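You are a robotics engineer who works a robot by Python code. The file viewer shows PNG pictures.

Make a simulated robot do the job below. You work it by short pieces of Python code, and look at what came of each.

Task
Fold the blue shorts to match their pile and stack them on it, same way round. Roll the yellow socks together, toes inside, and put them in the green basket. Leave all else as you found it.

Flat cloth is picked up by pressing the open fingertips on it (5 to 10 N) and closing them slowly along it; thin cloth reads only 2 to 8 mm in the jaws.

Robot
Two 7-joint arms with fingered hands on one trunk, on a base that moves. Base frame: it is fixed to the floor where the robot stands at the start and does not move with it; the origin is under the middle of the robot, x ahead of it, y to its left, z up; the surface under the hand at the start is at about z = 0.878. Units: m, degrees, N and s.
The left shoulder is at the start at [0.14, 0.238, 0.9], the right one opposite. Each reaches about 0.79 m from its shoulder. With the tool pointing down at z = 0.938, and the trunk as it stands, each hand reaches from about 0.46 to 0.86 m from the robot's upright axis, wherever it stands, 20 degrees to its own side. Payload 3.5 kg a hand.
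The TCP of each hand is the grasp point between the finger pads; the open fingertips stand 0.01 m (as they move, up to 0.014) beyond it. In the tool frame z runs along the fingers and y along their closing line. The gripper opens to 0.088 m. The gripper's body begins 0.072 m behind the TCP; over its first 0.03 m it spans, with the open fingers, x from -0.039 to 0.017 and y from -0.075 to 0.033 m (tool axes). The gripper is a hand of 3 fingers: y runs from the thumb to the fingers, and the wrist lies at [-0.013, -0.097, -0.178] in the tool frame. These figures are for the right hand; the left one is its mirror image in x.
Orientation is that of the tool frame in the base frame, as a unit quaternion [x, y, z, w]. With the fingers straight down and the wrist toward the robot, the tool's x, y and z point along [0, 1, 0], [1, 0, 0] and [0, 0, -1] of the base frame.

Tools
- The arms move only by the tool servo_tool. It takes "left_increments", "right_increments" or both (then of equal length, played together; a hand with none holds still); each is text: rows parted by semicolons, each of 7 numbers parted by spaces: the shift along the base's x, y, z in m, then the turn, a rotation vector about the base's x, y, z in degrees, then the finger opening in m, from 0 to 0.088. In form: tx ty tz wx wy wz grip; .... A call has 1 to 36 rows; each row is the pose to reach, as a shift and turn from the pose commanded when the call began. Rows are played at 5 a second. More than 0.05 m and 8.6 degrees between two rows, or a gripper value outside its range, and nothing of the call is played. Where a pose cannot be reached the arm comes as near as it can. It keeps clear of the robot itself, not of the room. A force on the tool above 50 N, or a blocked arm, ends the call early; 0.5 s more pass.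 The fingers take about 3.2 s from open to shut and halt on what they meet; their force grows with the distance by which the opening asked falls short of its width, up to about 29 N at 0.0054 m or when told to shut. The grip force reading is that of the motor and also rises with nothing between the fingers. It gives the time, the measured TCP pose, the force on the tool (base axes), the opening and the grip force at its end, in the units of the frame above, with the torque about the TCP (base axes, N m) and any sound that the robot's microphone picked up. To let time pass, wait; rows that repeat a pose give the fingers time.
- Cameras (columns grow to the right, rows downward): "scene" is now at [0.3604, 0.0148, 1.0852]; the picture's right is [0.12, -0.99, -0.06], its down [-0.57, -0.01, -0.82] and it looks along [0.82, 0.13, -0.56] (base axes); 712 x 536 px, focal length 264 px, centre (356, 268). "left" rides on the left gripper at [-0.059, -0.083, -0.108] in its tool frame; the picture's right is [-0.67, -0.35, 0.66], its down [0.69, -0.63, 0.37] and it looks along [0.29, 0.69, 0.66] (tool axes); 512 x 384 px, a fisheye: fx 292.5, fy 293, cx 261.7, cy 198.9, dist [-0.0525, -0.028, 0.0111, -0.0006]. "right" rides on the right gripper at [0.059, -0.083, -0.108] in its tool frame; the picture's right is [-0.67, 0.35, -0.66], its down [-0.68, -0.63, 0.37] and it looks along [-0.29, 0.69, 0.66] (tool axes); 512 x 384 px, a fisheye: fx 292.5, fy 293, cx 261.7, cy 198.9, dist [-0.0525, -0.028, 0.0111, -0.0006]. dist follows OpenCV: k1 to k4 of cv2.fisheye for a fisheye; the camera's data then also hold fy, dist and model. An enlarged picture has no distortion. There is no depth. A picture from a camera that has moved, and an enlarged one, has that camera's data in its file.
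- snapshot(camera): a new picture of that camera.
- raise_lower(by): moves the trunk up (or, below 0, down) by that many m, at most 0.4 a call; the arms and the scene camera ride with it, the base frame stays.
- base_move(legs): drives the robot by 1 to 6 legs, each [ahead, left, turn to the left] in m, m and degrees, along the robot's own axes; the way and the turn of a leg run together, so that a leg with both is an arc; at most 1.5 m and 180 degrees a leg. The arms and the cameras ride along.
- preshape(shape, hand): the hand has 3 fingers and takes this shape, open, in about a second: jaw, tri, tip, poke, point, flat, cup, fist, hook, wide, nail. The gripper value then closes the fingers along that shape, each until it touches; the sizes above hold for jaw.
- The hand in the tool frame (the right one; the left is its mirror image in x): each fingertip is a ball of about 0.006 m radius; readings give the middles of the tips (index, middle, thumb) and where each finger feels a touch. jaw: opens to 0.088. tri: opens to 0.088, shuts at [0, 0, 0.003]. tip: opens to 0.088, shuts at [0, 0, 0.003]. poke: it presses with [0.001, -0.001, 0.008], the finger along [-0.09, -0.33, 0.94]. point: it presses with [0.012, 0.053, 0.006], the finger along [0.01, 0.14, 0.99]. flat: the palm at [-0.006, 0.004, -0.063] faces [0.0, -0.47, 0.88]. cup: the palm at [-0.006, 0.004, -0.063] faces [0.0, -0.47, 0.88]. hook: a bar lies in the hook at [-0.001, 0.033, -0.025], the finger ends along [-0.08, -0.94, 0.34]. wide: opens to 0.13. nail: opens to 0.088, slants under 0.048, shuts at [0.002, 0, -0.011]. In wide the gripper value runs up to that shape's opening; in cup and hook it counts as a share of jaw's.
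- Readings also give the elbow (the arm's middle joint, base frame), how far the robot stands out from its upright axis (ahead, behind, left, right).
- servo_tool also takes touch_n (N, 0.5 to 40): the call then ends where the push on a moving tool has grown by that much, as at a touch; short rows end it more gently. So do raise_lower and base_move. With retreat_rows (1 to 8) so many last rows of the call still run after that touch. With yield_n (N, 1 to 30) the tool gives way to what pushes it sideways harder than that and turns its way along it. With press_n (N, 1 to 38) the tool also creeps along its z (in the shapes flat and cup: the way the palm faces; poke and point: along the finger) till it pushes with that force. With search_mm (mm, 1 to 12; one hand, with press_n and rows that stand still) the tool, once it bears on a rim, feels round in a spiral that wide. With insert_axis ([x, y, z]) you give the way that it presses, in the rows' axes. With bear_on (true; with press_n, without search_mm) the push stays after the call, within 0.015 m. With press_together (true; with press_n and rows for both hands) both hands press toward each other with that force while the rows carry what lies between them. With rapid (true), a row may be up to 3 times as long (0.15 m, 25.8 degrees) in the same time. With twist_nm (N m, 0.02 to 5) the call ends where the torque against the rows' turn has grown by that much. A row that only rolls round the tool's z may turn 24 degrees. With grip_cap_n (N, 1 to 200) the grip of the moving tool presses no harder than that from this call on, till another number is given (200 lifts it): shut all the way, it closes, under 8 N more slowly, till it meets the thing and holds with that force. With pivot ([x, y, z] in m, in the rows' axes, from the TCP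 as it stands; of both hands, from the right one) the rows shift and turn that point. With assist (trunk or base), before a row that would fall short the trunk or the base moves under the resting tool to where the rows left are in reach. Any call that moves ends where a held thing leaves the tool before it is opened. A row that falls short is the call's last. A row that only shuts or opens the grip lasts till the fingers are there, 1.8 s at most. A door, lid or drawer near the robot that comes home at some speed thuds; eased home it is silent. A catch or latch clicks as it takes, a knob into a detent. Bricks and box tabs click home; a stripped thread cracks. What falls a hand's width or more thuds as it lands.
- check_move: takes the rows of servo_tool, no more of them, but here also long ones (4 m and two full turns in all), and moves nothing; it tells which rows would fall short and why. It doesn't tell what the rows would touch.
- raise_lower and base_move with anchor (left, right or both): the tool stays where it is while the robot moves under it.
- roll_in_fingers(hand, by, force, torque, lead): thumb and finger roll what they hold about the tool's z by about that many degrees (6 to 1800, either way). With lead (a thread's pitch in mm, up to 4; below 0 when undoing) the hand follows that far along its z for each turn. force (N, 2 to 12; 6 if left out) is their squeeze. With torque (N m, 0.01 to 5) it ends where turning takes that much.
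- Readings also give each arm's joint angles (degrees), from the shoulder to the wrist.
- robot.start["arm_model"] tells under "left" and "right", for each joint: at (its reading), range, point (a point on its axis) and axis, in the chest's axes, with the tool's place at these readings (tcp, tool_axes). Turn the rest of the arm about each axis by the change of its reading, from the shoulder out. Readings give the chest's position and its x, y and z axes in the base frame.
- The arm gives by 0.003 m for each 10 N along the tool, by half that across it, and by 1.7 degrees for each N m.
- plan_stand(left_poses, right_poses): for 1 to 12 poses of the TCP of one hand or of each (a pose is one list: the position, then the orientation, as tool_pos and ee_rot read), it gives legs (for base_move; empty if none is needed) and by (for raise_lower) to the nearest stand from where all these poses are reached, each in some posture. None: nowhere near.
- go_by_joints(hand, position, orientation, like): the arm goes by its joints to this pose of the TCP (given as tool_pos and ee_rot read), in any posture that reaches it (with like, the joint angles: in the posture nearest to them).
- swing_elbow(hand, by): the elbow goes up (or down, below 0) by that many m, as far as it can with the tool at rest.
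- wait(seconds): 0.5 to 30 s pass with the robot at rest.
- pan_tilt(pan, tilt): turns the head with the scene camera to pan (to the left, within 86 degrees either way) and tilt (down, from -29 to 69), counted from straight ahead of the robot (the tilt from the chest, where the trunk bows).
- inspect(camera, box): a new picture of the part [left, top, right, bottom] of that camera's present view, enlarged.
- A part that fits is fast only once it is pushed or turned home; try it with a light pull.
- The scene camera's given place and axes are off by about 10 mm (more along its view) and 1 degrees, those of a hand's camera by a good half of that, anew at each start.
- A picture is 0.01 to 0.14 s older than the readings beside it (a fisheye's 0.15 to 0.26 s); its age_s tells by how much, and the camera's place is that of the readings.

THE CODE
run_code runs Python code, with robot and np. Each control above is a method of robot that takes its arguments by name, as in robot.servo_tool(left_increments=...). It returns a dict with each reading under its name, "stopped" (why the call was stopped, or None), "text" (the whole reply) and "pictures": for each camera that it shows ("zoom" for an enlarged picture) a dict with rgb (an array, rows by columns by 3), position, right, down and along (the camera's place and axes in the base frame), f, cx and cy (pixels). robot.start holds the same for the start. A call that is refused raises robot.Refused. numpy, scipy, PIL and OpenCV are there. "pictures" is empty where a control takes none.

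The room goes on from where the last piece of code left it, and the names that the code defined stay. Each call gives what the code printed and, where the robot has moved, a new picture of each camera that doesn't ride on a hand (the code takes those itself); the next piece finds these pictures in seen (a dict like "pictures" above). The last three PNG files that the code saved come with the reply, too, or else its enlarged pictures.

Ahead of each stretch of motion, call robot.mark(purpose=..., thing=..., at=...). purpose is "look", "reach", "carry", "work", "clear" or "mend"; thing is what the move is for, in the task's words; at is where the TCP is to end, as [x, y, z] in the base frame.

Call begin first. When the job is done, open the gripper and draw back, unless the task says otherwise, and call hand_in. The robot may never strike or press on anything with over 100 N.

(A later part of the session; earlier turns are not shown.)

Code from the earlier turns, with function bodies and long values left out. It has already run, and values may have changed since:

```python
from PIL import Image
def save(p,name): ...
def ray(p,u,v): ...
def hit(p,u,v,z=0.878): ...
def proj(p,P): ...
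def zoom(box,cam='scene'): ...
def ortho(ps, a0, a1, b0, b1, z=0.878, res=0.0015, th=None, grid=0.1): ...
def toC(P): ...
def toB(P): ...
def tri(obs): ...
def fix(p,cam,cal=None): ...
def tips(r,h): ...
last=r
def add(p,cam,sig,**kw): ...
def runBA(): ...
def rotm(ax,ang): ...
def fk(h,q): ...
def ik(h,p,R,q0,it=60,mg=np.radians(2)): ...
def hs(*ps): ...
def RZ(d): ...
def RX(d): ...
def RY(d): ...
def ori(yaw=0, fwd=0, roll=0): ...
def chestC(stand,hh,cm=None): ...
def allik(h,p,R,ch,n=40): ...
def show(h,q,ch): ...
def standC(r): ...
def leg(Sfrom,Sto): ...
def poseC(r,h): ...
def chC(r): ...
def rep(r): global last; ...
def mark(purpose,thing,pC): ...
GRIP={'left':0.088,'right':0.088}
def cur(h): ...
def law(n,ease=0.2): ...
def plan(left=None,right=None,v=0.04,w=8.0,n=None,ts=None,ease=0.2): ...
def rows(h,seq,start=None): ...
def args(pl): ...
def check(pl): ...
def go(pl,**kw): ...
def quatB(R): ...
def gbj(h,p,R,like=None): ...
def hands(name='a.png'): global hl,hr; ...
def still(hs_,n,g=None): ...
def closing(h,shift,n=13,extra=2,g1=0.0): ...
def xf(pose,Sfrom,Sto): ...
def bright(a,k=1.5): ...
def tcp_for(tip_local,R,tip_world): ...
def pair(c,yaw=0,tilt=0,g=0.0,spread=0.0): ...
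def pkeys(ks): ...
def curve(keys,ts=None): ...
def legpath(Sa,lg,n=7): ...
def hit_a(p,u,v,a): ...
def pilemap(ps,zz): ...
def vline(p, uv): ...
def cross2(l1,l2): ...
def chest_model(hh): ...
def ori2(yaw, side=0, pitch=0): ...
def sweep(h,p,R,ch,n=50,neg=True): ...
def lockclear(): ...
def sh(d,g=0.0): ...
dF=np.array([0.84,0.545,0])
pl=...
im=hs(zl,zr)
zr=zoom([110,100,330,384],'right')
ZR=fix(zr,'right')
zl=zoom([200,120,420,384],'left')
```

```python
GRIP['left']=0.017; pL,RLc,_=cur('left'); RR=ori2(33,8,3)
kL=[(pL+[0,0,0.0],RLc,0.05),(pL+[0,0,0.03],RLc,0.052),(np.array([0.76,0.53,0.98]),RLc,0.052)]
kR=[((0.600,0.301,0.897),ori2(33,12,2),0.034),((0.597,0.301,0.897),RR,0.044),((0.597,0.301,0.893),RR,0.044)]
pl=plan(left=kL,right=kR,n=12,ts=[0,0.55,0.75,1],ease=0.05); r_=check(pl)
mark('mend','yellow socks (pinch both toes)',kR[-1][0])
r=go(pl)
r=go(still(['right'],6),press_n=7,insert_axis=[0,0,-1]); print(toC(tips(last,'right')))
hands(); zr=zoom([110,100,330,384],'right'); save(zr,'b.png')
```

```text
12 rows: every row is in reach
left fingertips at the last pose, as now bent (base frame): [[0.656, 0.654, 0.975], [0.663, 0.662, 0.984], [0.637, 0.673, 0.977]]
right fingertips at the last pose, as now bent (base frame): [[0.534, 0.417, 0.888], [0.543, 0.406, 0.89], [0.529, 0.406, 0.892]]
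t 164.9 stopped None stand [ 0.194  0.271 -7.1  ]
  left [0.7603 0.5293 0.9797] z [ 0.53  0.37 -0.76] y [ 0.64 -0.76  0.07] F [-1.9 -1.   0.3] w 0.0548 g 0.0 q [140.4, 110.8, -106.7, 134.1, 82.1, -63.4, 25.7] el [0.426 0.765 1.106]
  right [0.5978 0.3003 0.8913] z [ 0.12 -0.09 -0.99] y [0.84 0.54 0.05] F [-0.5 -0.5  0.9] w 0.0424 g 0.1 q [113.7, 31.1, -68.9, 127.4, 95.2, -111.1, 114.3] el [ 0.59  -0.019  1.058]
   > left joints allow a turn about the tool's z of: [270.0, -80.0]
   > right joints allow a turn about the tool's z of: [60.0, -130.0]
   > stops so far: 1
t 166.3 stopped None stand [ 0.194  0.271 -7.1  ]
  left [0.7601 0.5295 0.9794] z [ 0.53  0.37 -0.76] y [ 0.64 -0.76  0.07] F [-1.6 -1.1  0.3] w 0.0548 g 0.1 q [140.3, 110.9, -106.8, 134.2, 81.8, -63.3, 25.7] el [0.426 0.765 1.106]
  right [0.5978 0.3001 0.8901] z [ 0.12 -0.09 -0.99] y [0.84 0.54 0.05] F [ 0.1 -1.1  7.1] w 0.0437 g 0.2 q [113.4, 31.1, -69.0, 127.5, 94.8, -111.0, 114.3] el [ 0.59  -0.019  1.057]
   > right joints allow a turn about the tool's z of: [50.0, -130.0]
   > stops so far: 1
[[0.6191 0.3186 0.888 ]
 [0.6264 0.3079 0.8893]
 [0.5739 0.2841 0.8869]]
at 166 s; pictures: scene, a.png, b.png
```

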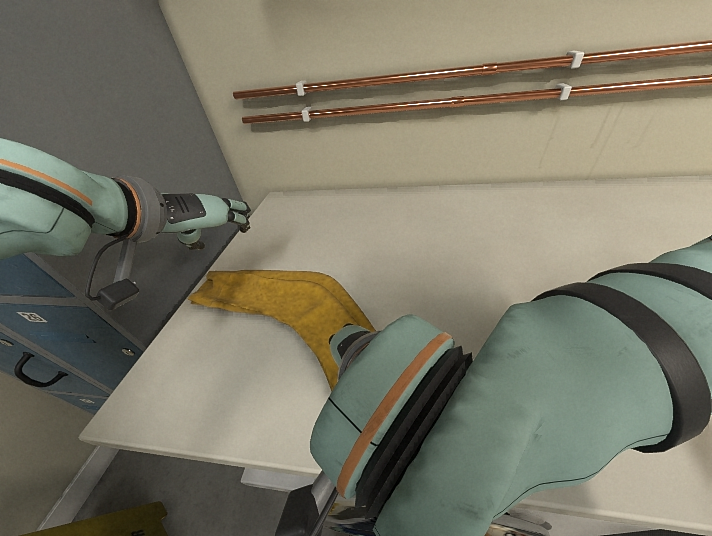

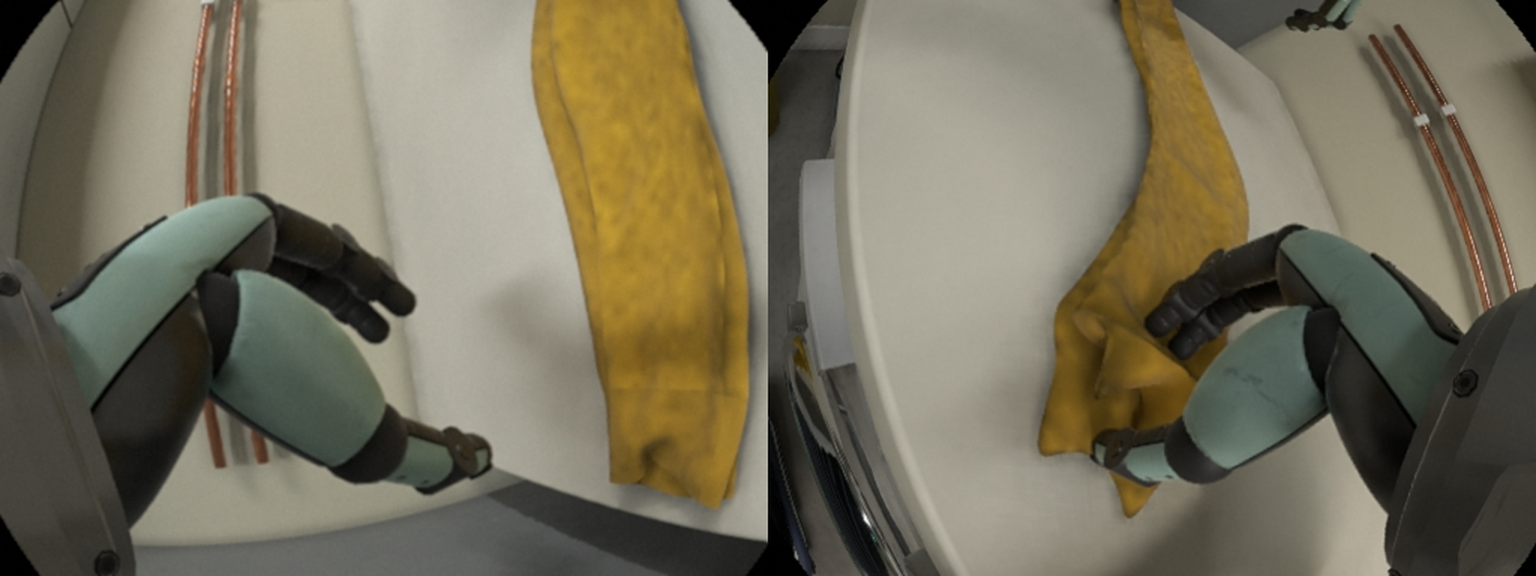

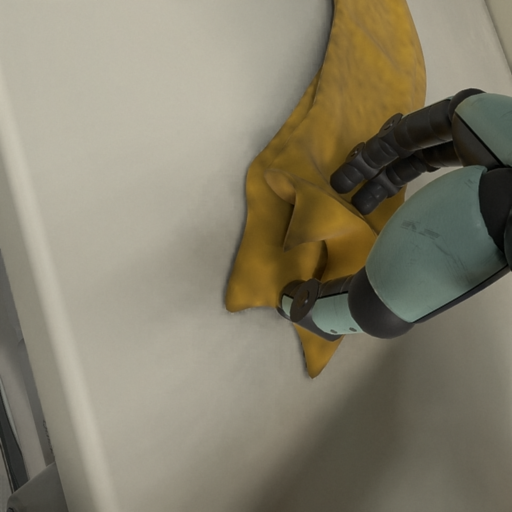

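```python
mark('work','yellow socks (pinch both toes)',cur('right')[0]+0.014*dF)
p,R,g=cur('right'); n=11
seq=[(p+0.014*dF*k,ori2(33,8,3+5*k),g*(1-k)) for k in list(np.arange(1,n+1)/n)+[1,1]]
r=go({'right':seq},press_n=7,insert_axis=[0,0,-1])
print(toC(tips(last,'right')))
hands(); zr=zoom([110,100,330,384],'right'); save(zr,'b.png')
```

```text
t 169.4 stopped None stand [ 0.194  0.271 -7.1  ]
  left [0.76   0.5295 0.9795] z [ 0.53  0.37 -0.76] y [ 0.64 -0.76  0.07] F [-0.7 -0.8  1. ] w 0.0548 g 0.1 q [140.3, 110.9, -106.8, 134.1, 81.8, -63.2, 25.7] el [0.426 0.765 1.106]
  right [0.6091 0.3074 0.8892] z [ 0.19 -0.04 -0.98] y [0.83 0.54 0.14] F [-0.8 -2.5  9.4] w 0.0065 g 29.1 q [111.1, 30.7, -69.3, 128.2, 87.2, -110.4, 114.4] el [ 0.592 -0.021  1.043]
   > right joints allow a turn about the tool's z of: [40.0, -140.0]
   > stops so far: 1
[[0.6142 0.3158 0.8882]
 [0.6208 0.3037 0.8897]
 [0.6057 0.3041 0.8873]]
at 170 s; pictures: scene, a.png, b.png
```

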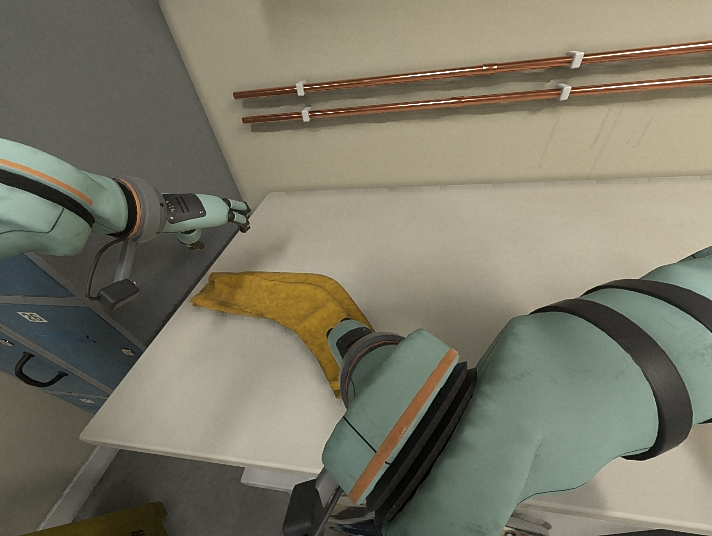

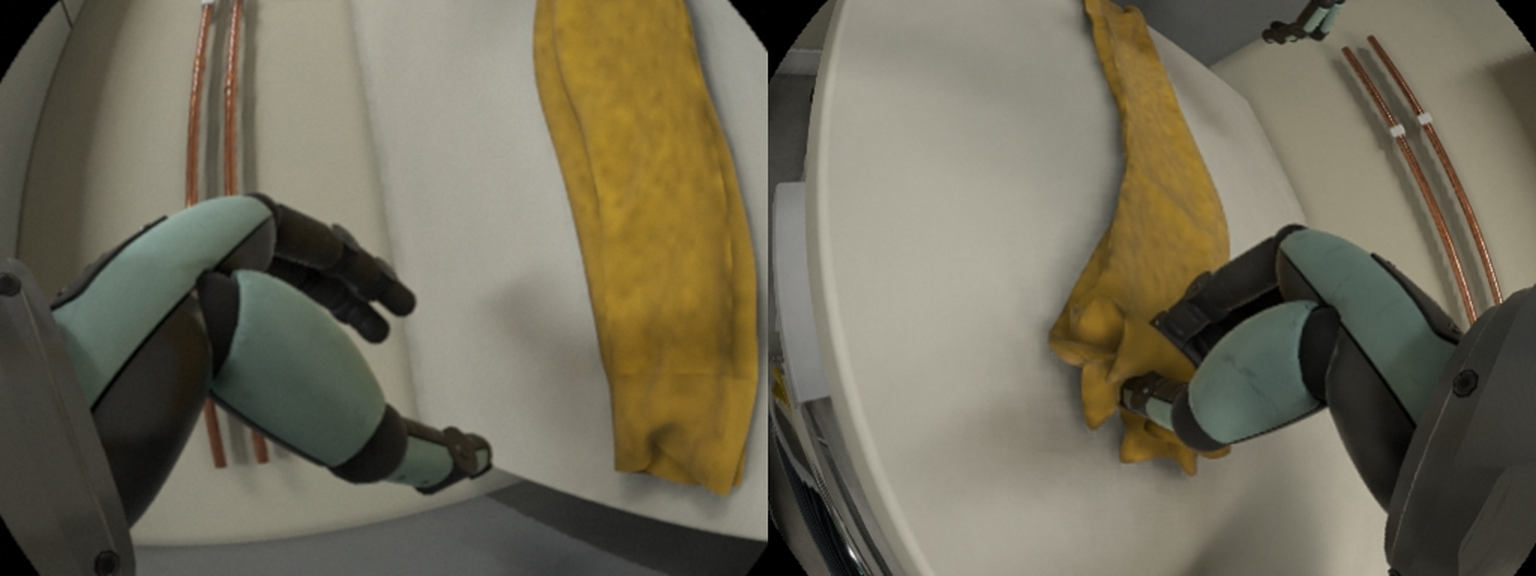

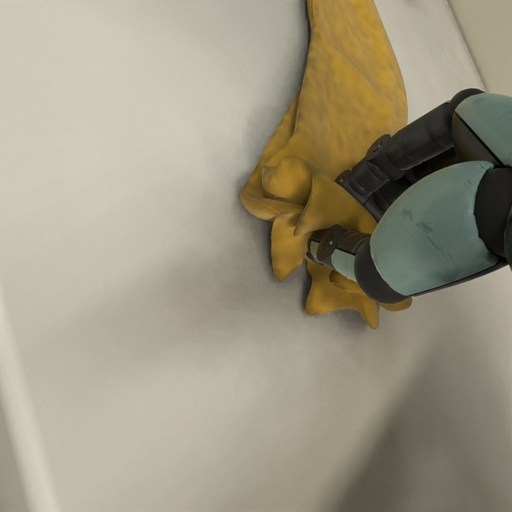

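```python
drag=[((0.612,0.285,0.912),ori2(45,6,10),0),((0.63,0.17,0.915),ori2(68,3,12),0),((0.655,0.03,0.912),ori2(76,0,12),0)]
test=[((0.66,0.05,0.91),ori2(76,0,-20),0),((0.665,0.07,0.90),ori2(76,0,-55),0),((0.66,0.05,0.94),ori2(76,0,0),0),((0.655,0.03,0.895),ori2(76,0,40),0)]
r_=check(plan(right=drag+test))
ch=chC(last)
for pch in (40,0,-55):
    qs=sweep('right',(0.66,0.05,0.90),ori2(76,0,pch),ch,40); print(pch,len(qs))
    for q in qs[::max(1,len(qs)//4)]: print('    ',show('right',q,ch))
```

```text
47 rows: every row is in reach
right fingertips at the last pose, as now bent (base frame): [[0.633, 0.16, 0.896], [0.648, 0.159, 0.896], [0.637, 0.15, 0.889]]
40 7
     right q=[  91.   93.  -83.  113. -162.  -48.  -90.] elbow=[ 0.383 -0.261  1.06 ] wrist=[ 0.627 -0.136  0.974]
     right q=[  92.   93.  -84.  113. -162.  -48.  -90.] elbow=[ 0.383 -0.261  1.06 ] wrist=[ 0.627 -0.136  0.974]
     right q=[  92.   93.  -84.  113. -162.  -48.  -90.] elbow=[ 0.383 -0.261  1.061] wrist=[ 0.626 -0.136  0.974]
     right q=[  95.   93.  -88.  113. -160.  -48.  -92.] elbow=[ 0.384 -0.26   1.065] wrist=[ 0.627 -0.136  0.974]
     right q=[  95.   93.  -88.  113. -160.  -48.  -92.] elbow=[ 0.384 -0.26   1.065] wrist=[ 0.627 -0.136  0.974]
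     right q=[ 118.   91. -115.  113. -148.  -50. -102.] elbow=[ 0.393 -0.249  1.098] wrist=[ 0.627 -0.136  0.974]
     right q=[ 140.   84. -145.  112. -129.  -57. -115.] elbow=[ 0.412 -0.222  1.144] wrist=[ 0.627 -0.136  0.974]
0 7
     right q=[ 74.  71. -33. 113. 135. -91.   1.] elbow=[ 0.452 -0.233  0.981] wrist=[ 0.649 -0.047  1.078]
     right q=[100.  83. -69. 114. 141. -69. -16.] elbow=[ 0.434 -0.237  1.07 ] wrist=[ 0.649 -0.047  1.078]
     right q=[105.  84. -76. 114. 142. -66. -18.] elbow=[ 0.432 -0.236  1.082] wrist=[ 0.649 -0.047  1.078]
     right q=[111.  84. -83. 114. 144. -63. -21.] elbow=[ 0.43  -0.233  1.096] wrist=[ 0.649 -0.047  1.078]
     right q=[ 146.  -17.  129.  113.  -28. -142.  -86.] elbow=[0.516 0.204 1.12 ] wrist=[ 0.649 -0.047  1.078]
     right q=[ 137.   82. -117.  114.  154.  -52.  -36.] elbow=[ 0.425 -0.211  1.153] wrist=[ 0.649 -0.047  1.078]
     right q=[ 153.  -11.  138.  113.  -45. -126.  -98.] elbow=[0.507 0.19  1.158] wrist=[ 0.649 -0.047  1.078]
-55 3
     right q=[ 144.   47. -119.  100.  149.  -95.    9.] elbow=[ 0.521 -0.063  1.198] wrist=[0.694 0.134 1.081]
     right q=[ 152.   42. -132.  100.  154.  -85.   -1.] elbow=[ 0.508 -0.03   1.226] wrist=[0.694 0.134 1.081]
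     right q=[ 156.   39. -137.   99.  157.  -80.   -7.] elbow=[ 0.502 -0.012  1.237] wrist=[0.694 0.134 1.081]
at 170 s; pictures: scene
```

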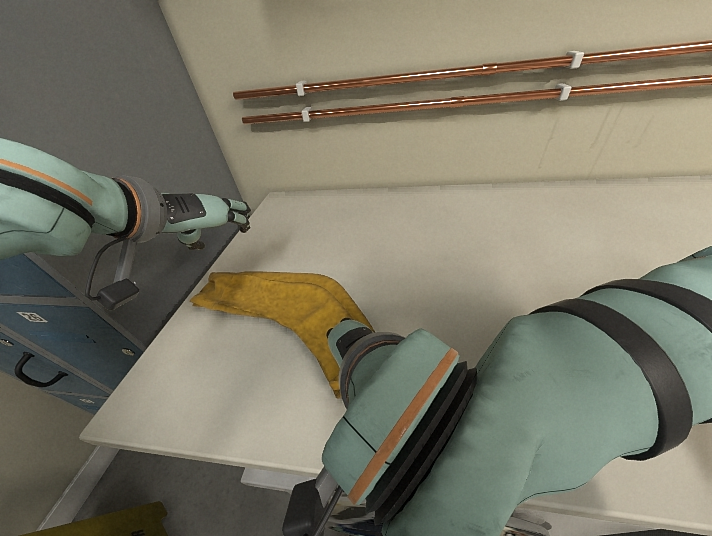

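```python
drag=[((0.610,0.288,0.912),ori2(43,6,10),0),((0.622,0.19,0.915),ori2(62,3,10),0),((0.645,0.07,0.912),ori2(70,0,8),0)]
pl=plan(right=drag,v=0.022,w=5)
mark('work','yellow socks (draw to the free part of the counter)',drag[-1][0])
r=go(pl); hands(); z=zoom([260,220,600,420]); save(z,'b.png')
```

```text
t 173.5 stopped None stand [ 0.194  0.271 -7.1  ]
  left [0.7603 0.5292 0.9794] z [ 0.53  0.37 -0.76] y [ 0.64 -0.76  0.07] F [-1.7 -0.9  1. ] w 0.0548 g 0.0 q [140.2, 110.9, -106.9, 134.2, 81.7, -63.2, 25.7] el [0.426 0.765 1.106]
  right [0.6456 0.0702 0.9098] z [ 0.05  0.13 -0.99] y [0.34 0.93 0.14] F [-0.2  0.6  0.8] w 0.003 g 28.7 q [68.5, 75.0, -28.8, 121.1, 128.7, -76.3, 3.4] el [ 0.427 -0.247  0.981]
   > right joints allow a turn about the tool's z of: [110.0, -50.0]
   > stops so far: 1
at 173 s; pictures: scene, a.png, b.png
```

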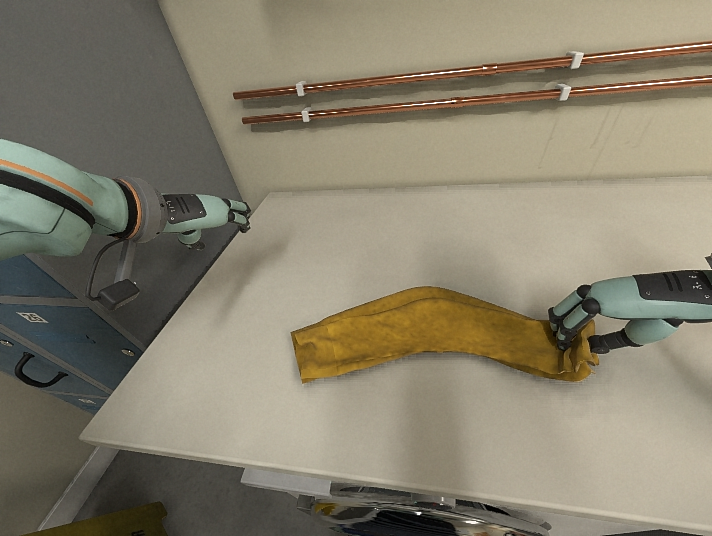

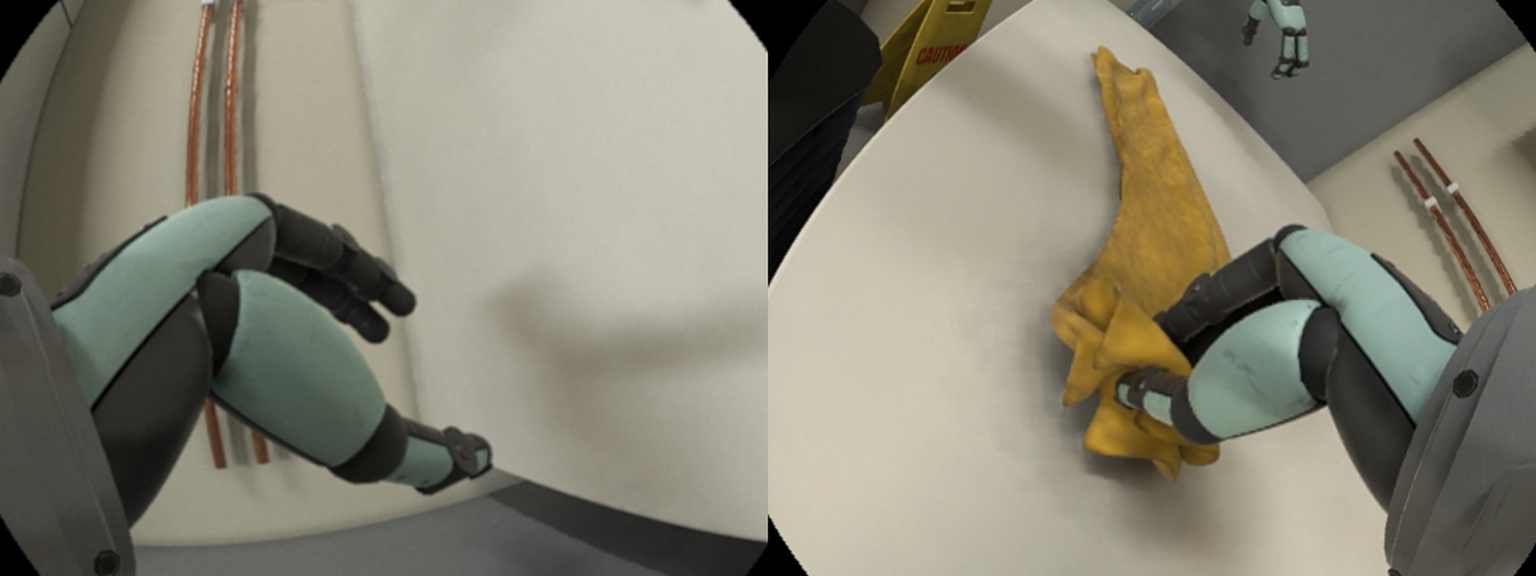

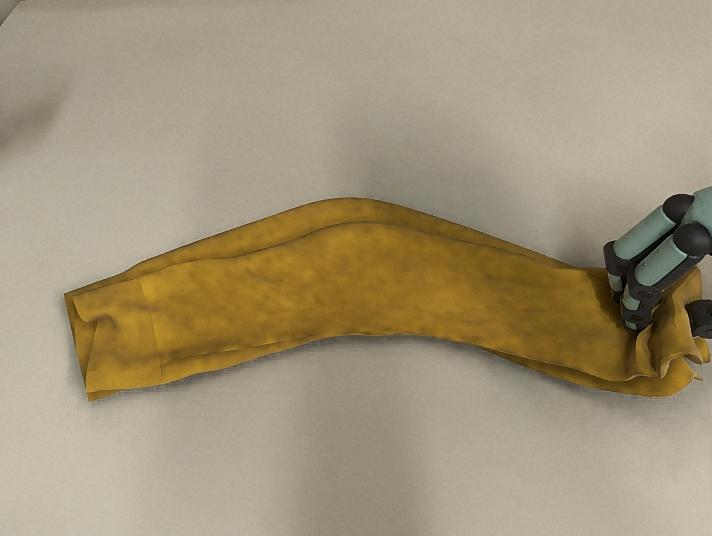

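```python
def sockmap(zz=0.885,box=None,name='a.png',lim=(0.54,0.80,-0.04,0.46)):
    global zS
    zS=zoom(box or [275,200,675,500]); 
    im=ortho([fix(zS,'scene')],*lim,z=zz,res=0.0005,grid=0.02); 
    if name: Image.fromarray(im).save(name)
    return im
sockmap()
z=zoom([510,280,650,400]); save(z,'b.png')
print(toC(tips(last,'right')))
```

```text
[[0.6438 0.0807 0.9083]
 [0.6542 0.0741 0.9083]
 [0.6413 0.067  0.9071]]
at 173 s; pictures: a.png, b.png
```

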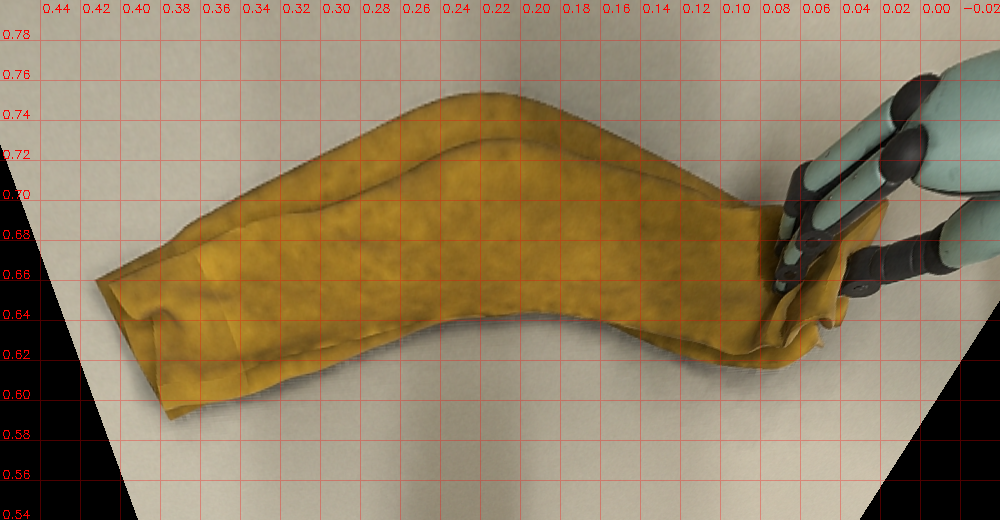

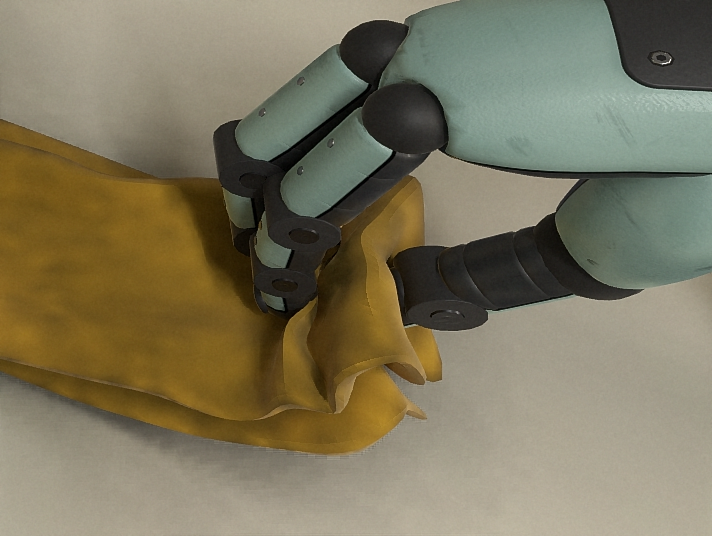

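```python
def dv(yaw): return np.array([np.cos(np.radians(yaw)),np.sin(np.radians(yaw)),0])
Y=70; o=np.array([0.650,0.070,0.0]); UP=np.array([0,0,1.0])
k=[(o+0.012*dv(Y)+0.920*UP,ori2(Y,0,-22),0),(o+0.030*dv(Y)+0.918*UP,ori2(Y,0,-48),0),(o+0.042*dv(Y)+0.906*UP,ori2(Y,0,-60),0)]
pl=plan(right=k,v=0.02,w=7); r_=check(pl)
def look(name='b.png',box=None):
    global zA,zR,hr
    c=proj(fix(robot.snapshot(camera='scene')['pictures']['scene'],'scene'),toB(FOC))[0]
    zA=zoom(box or [c[0]-80,c[1]-60,c[0]+80,c[1]+60]); zR=zoom([120,130,340,350],'right')
    Image.fromarray(bright(np.array(hs(zA,zR)),1.15)).save(name)
if 'every row' in r_['text']:
    mark('work','yellow socks (roll from the toes)',k[-1][0])
    r=go(pl); FOC=np.array([0.665,0.11,0.895]); look(); print(toC(tips(last,'right')))
```

```text
12 rows: every row is in reach
right fingertips at the last pose, as now bent (base frame): [[0.627, 0.235, 0.896], [0.639, 0.232, 0.899], [0.628, 0.228, 0.909]]
t 176.2 stopped None stand [ 0.194  0.271 -7.1  ]
  left [0.7603 0.5296 0.9793] z [ 0.53  0.37 -0.76] y [ 0.64 -0.76  0.07] F [-1.8 -0.7  1.4] w 0.0548 g 0.1 q [140.2, 110.9, -106.8, 134.2, 81.7, -63.2, 25.8] el [0.426 0.765 1.106]
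  right [0.6644 0.1093 0.9056] z [-0.3  -0.82 -0.5 ] y [ 0.17  0.47 -0.87] F [-2.8 -1.5  2.1] w 0.0022 g 28.9 q [123.3, 39.3, -88.2, 89.4, 156.1, -132.7, 45.3] el [ 0.573 -0.046  1.11 ]
   > right joints allow a turn about the tool's z of: [100.0, -10.0]
   > stops so far: 1
[[0.6598 0.1114 0.8974]
 [0.6704 0.1075 0.8999]
 [0.6603 0.1056 0.9102]]
at 177 s; pictures: scene, b.png
```

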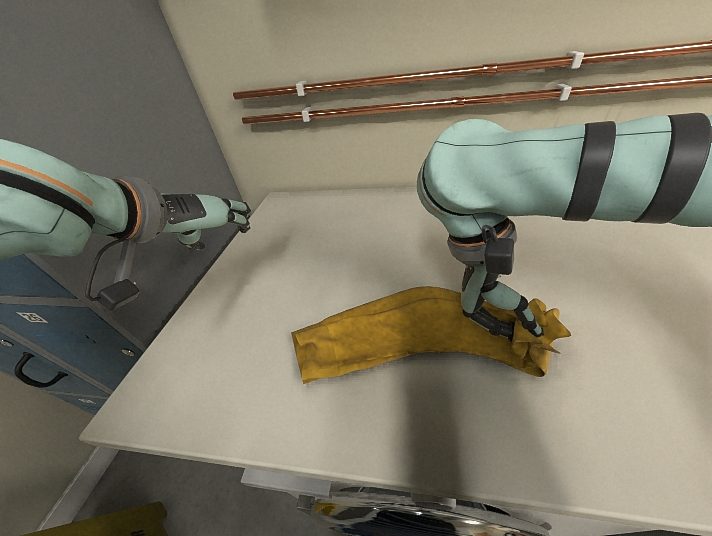

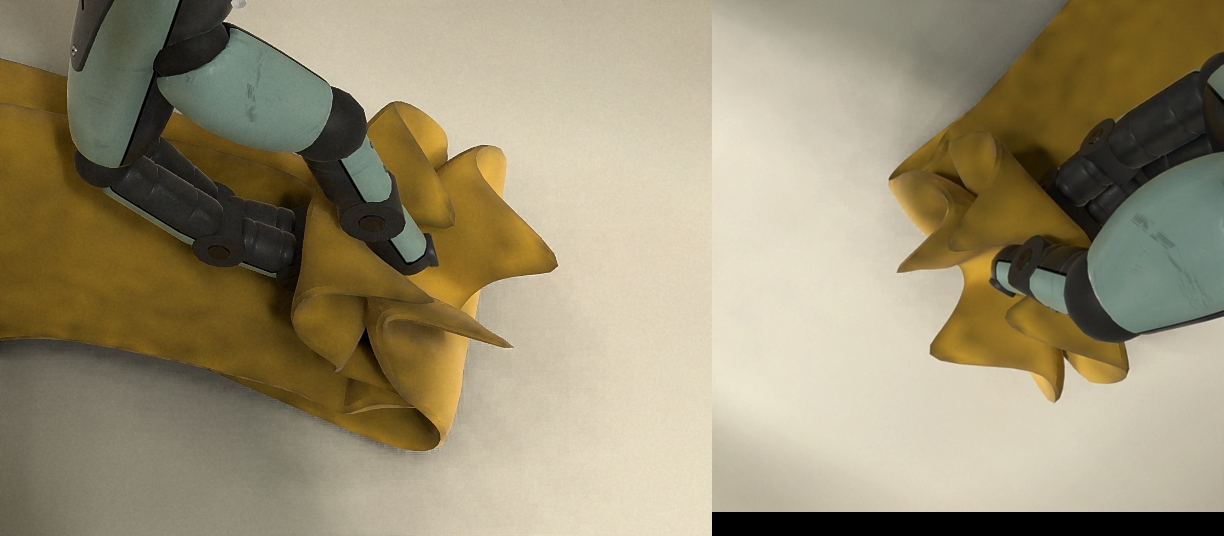

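```python
p,R,g=cur('right'); yv=R[:,1]
k=[(p-0.011*yv+0.001*UP,R,0.024),(p-0.011*yv+0.022*dv(Y)+0.008*UP,ori2(Y,0,-56),0.028),(p+0.025*dv(Y)+0.045*UP,ori2(Y,0,-35),0.036),(p-0.012*dv(Y)+0.048*UP,ori2(Y,0,15),0.05)]
pl=plan(right=k,v=0.022,w=8); r_=check(pl)
if 'every row' in r_['text']:
    mark('work','yellow socks (take a new hold on the roll)',k[-1][0])
    r=go(pl); look(); print(toC(tips(last,'right')))
```

```text
17 rows: every row is in reach
right fingertips at the last pose, as now bent (base frame): [[0.626, 0.229, 0.953], [0.638, 0.225, 0.953], [0.627, 0.215, 0.95]]
t 183.4 stopped None stand [ 0.194  0.271 -7.1  ]
  left [0.7603 0.5293 0.9794] z [ 0.53  0.37 -0.76] y [ 0.64 -0.76  0.07] F [-1.4 -1.   1.3] w 0.0548 g 0.1 q [140.2, 110.9, -106.9, 134.2, 81.6, -63.1, 25.8] el [0.426 0.765 1.106]
  right [0.6602 0.0983 0.954 ] z [ 0.09  0.24 -0.97] y [0.33 0.91 0.25] F [0.5 0.6 0.3] w 0.0481 g 0.0 q [71.9, 68.2, -24.1, 118.0, 128.7, -78.7, 8.5] el [ 0.455 -0.229  0.97 ]
   > right joints allow a turn about the tool's z of: [160.0, -50.0]
   > stops so far: 1
[[0.6664 0.1295 0.9582]
 [0.6795 0.1239 0.9589]
 [0.6509 0.0704 0.9441]]
at 183 s; pictures: scene, b.png
```

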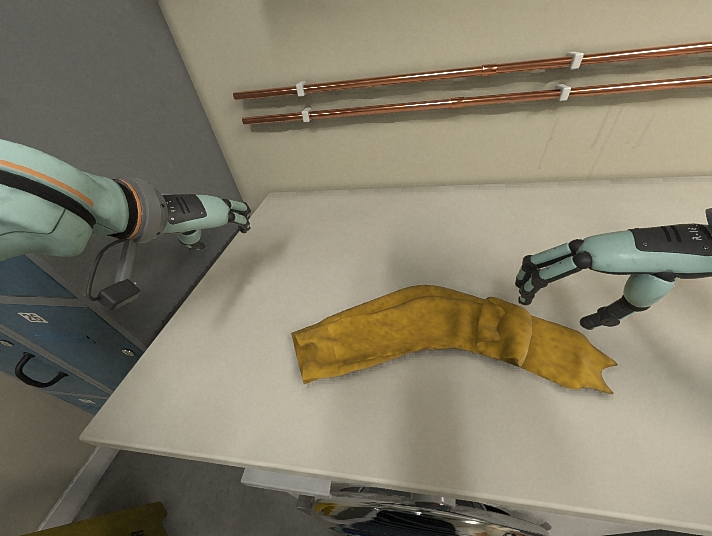

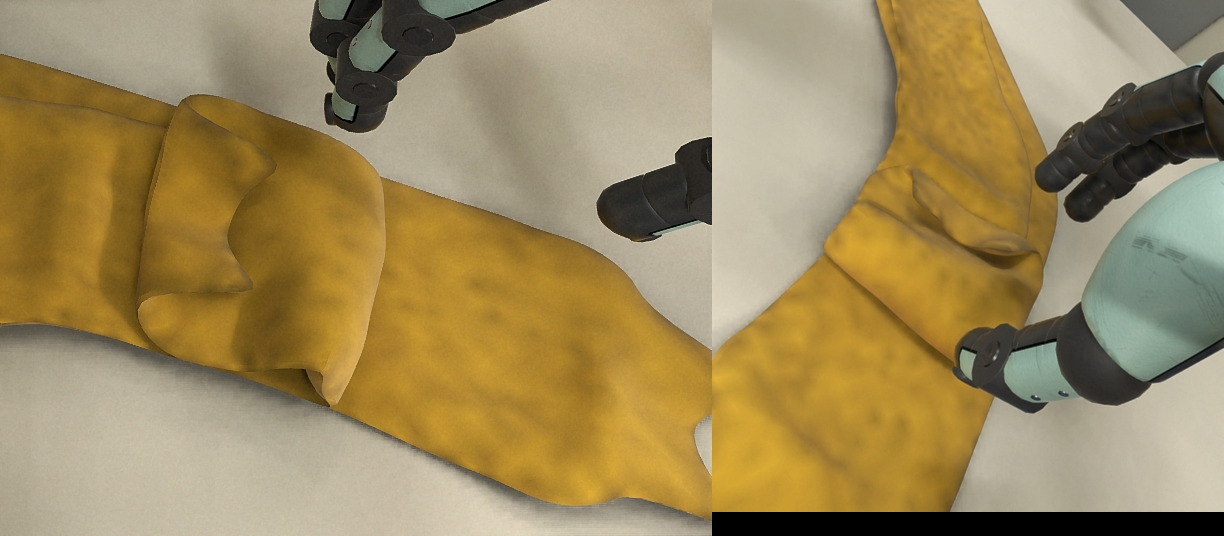

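```python
sockmap(lim=(0.54,0.80,-0.04,0.46))
z=zoom([455,275,565,385]); save(z,'b.png')
```

```text
at 183 s; pictures: a.png, b.png
```

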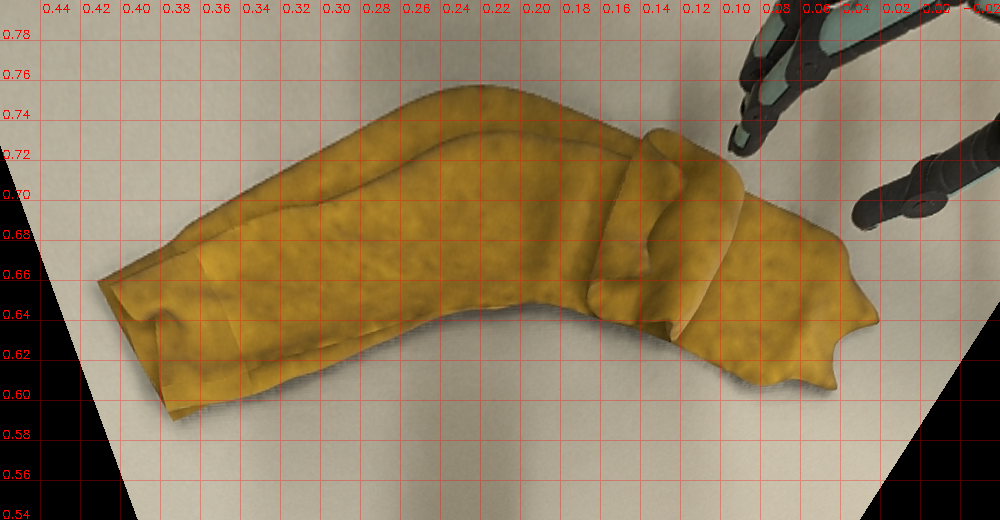

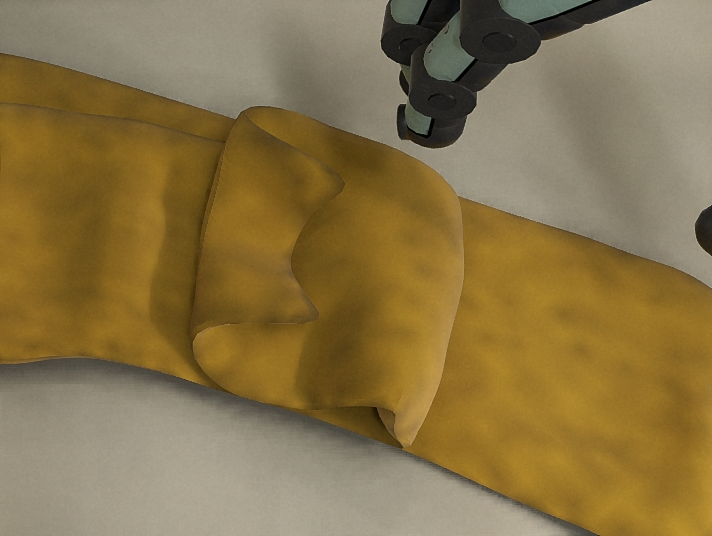

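```python
Y=63; c=np.array([0.6425,0.0665,0.0])
k=[(c+0.925*UP,ori2(Y,0,6),0.03),(c+0.8935*UP,ori2(Y,0,3),0.027)]
mark('mend','yellow socks (lower toe)',c+0.889*UP)
r=go(plan(right=k,n=6))
r=go(still(['right'],6),press_n=6,insert_axis=[0,0,-1]); print(toC(tips(last,'right')))
p,R,g=cur('right'); n=8
r=go({'right':[(p+0.008*dv(Y)*s,ori2(Y,0,3+5*s),g*(1-s)) for s in list(np.arange(1,n+1)/n)+[1,1]]},press_n=6,insert_axis=[0,0,-1])
FOC=np.array([0.66,0.09,0.895]); look(); print(toC(tips(last,'right')))
```

```text
t 185.2 stopped None stand [ 0.194  0.271 -7.1  ]
  left [0.7601 0.5291 0.9796] z [ 0.53  0.37 -0.76] y [ 0.64 -0.76  0.07] F [-1.7 -1.3  1.2] w 0.0548 g 0.1 q [140.2, 110.9, -106.9, 134.2, 81.6, -63.1, 25.8] el [0.426 0.765 1.107]
  right [0.6422 0.0661 0.893 ] z [ 0.02  0.05 -1.  ] y [0.45 0.89 0.05] F [0.3 0.  0. ] w 0.0243 g 0.0 q [68.2, 74.1, -29.4, 124.1, 121.6, -80.2, 15.9] el [ 0.43  -0.245  0.977]
   > right joints allow a turn about the tool's z of: [100.0, -60.0]
   > stops so far: 1
t 186.5 stopped None stand [ 0.194  0.271 -7.1  ]
  left [0.7601 0.5294 0.9793] z [ 0.53  0.37 -0.76] y [ 0.64 -0.76  0.07] F [-1.7 -1.2  1.2] w 0.0548 g 0.0 q [140.1, 110.8, -106.9, 134.1, 81.5, -63.1, 25.8] el [0.426 0.765 1.107]
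  right [0.642  0.0659 0.8898] z [ 0.02  0.05 -1.  ] y [0.45 0.89 0.05] F [0.  0.7 5.8] w 0.027 g 0.1 q [67.8, 74.0, -29.5, 124.1, 121.1, -80.0, 15.7] el [ 0.43  -0.246  0.975]
   > right joints allow a turn about the tool's z of: [100.0, -60.0]
   > stops so far: 1
[[0.646  0.0847 0.8862]
 [0.6588 0.0794 0.8883]
 [0.633  0.0477 0.8864]]
t 188.7 stopped None stand [ 0.194  0.271 -7.1  ]
  left [0.7599 0.5292 0.9796] z [ 0.53  0.37 -0.76] y [ 0.64 -0.76  0.07] F [-1.2 -0.7  1.4] w 0.0548 g 0.1 q [140.1, 110.8, -106.9, 134.1, 81.5, -63.1, 25.8] el [0.426 0.765 1.107]
  right [0.6454 0.0736 0.8877] z [ 0.06  0.13 -0.99] y [0.45 0.88 0.14] F [ 0.3 -1.8  7.2] w 0.0043 g 29.3 q [63.1, 73.1, -26.3, 125.1, 117.9, -74.4, 12.9] el [ 0.422 -0.247  0.961]
   > right joints allow a turn about the tool's z of: [100.0, -70.0]
   > stops so far: 1
[[0.6449 0.0815 0.8852]
 [0.6567 0.0749 0.8866]
 [0.6445 0.0697 0.8869]]
at 189 s; pictures: scene, b.png
```

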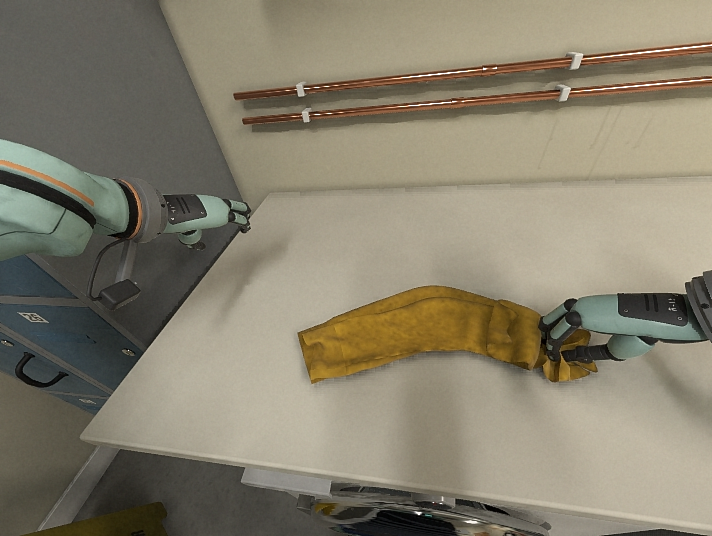

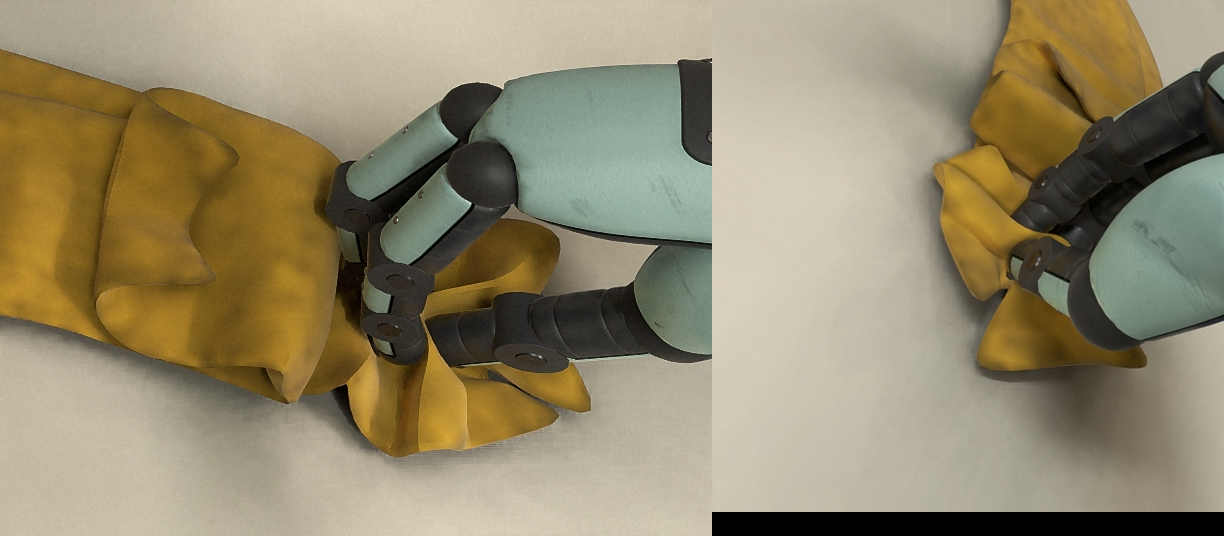

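```python
p,R,g=cur('right'); o=np.array([p[0],p[1],0]); Y=66
k=[(o-0.002*dv(Y)+0.912*UP,ori2(Y,0,-8),0),(o+0.022*dv(Y)+0.924*UP,ori2(Y,0,-35),0),(o+0.050*dv(Y)+0.914*UP,ori2(Y,0,-52),0)]
pl=plan(right=k,v=0.018,w=7); r_=check(pl)
if 'every row' in r_['text']:
    mark('work','yellow socks (roll from the toes)',k[-1][0])
    r=go(pl); FOC=np.array([0.672,0.125,0.895]); look(); print(toC(tips(last,'right')))
```

```text
11 rows: every row is in reach
right fingertips at the last pose, as now bent (base frame): [[0.628, 0.245, 0.904], [0.641, 0.242, 0.906], [0.632, 0.24, 0.914]]
t 191.4 stopped None stand [ 0.194  0.271 -7.1  ]
  left [0.7602 0.5295 0.9794] z [ 0.53  0.37 -0.76] y [ 0.64 -0.76  0.07] F [-0.8 -0.7  1.5] w 0.0548 g 0.1 q [140.2, 110.9, -106.9, 134.2, 81.6, -63.2, 25.8] el [0.426 0.765 1.106]
  right [0.666  0.1197 0.9116] z [-0.32 -0.72 -0.61] y [ 0.25  0.56 -0.79] F [-1.1 -1.9  2.7] w 0.0 g 28.9 q [119.6, 42.1, -80.5, 91.0, 152.7, -129.9, 47.7] el [ 0.571 -0.064  1.098]
   > right joints allow a turn about the tool's z of: [110.0, -10.0]
   > stops so far: 1
[[0.6604 0.1229 0.9038]
 [0.6709 0.1181 0.9059]
 [0.6641 0.1195 0.9127]]
at 192 s; pictures: scene, b.png
```

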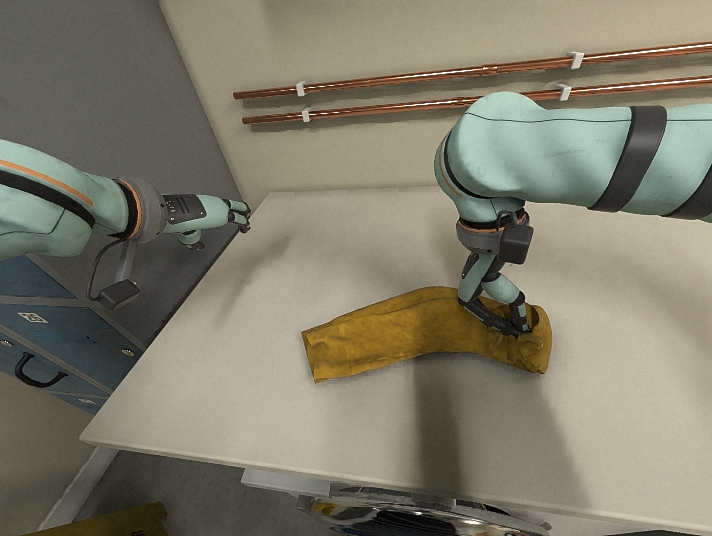

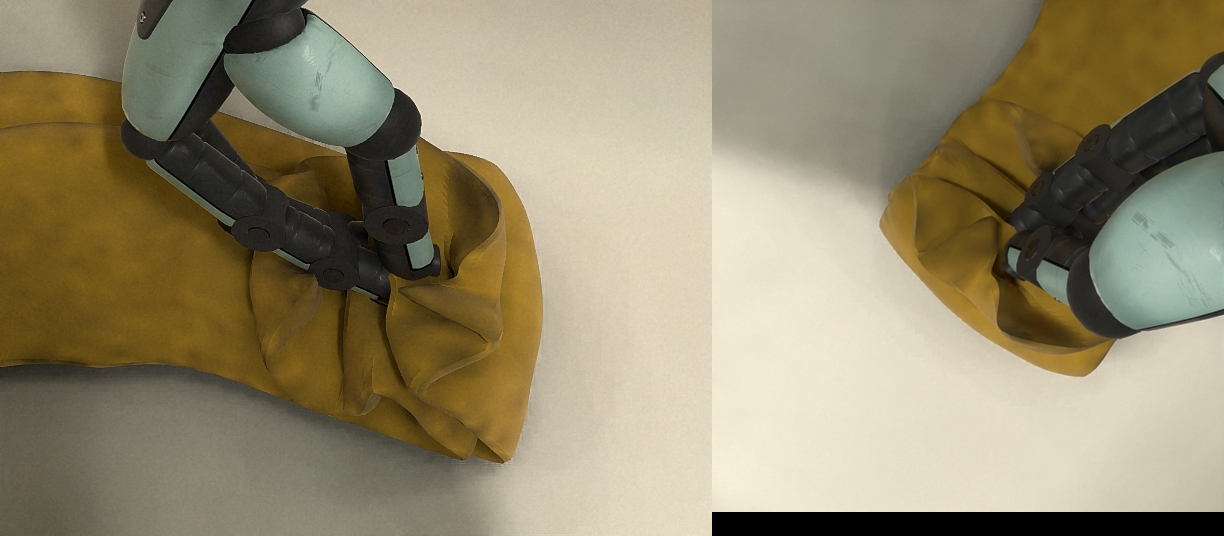

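```python
p,R,g=cur('right'); yv=R[:,1]; p1=p+0.013*dv(Y)-0.004*UP
k=[(p1,R,0),(p1-0.007*yv+0.002*dv(Y),R,0.018),(p1-0.007*yv+0.02*dv(Y)+0.008*UP,ori2(Y,0,-48),0.022),(p1+0.024*dv(Y)+0.042*UP,ori2(Y,0,-30),0.034),(p1-0.02*dv(Y)+0.045*UP,ori2(Y,0,15),0.05)]
pl=plan(right=k,n=19,ts=[0,0.09,0.3,0.42,0.6,1],ease=0.05); r_=check(pl)
if 'every row' in r_['text']:
    mark('work','yellow socks (take a new hold on the roll)',k[-1][0])
    r=go(pl); look(); sockmap(0.89); print(toC(tips(last,'right')))
```

```text
19 rows: every row is in reach
right fingertips at the last pose, as now bent (base frame): [[0.626, 0.244, 0.951], [0.638, 0.239, 0.951], [0.628, 0.235, 0.952]]
t 199.4 stopped None stand [ 0.194  0.271 -7.1  ]
  left [0.7603 0.5293 0.9794] z [ 0.53  0.37 -0.76] y [ 0.64 -0.76  0.07] F [-1.6 -1.   1.6] w 0.0548 g 0.1 q [140.4, 111.0, -106.7, 134.2, 82.0, -63.4, 25.6] el [0.426 0.765 1.105]
  right [0.6636 0.113  0.9527] z [ 0.1   0.24 -0.97] y [0.4  0.88 0.26] F [-0.5  0.2  1.2] w 0.0483 g 0.1 q [71.9, 64.2, -22.5, 120.2, 121.7, -80.6, 17.8] el [ 0.468 -0.219  0.956]
   > right joints allow a turn about the tool's z of: [110.0, -60.0]
   > stops so far: 1
[[0.6715 0.1435 0.9576]
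 [0.6846 0.1375 0.958 ]
 [0.6513 0.0868 0.9434]]
at 199 s; pictures: scene, b.png, a.png
```

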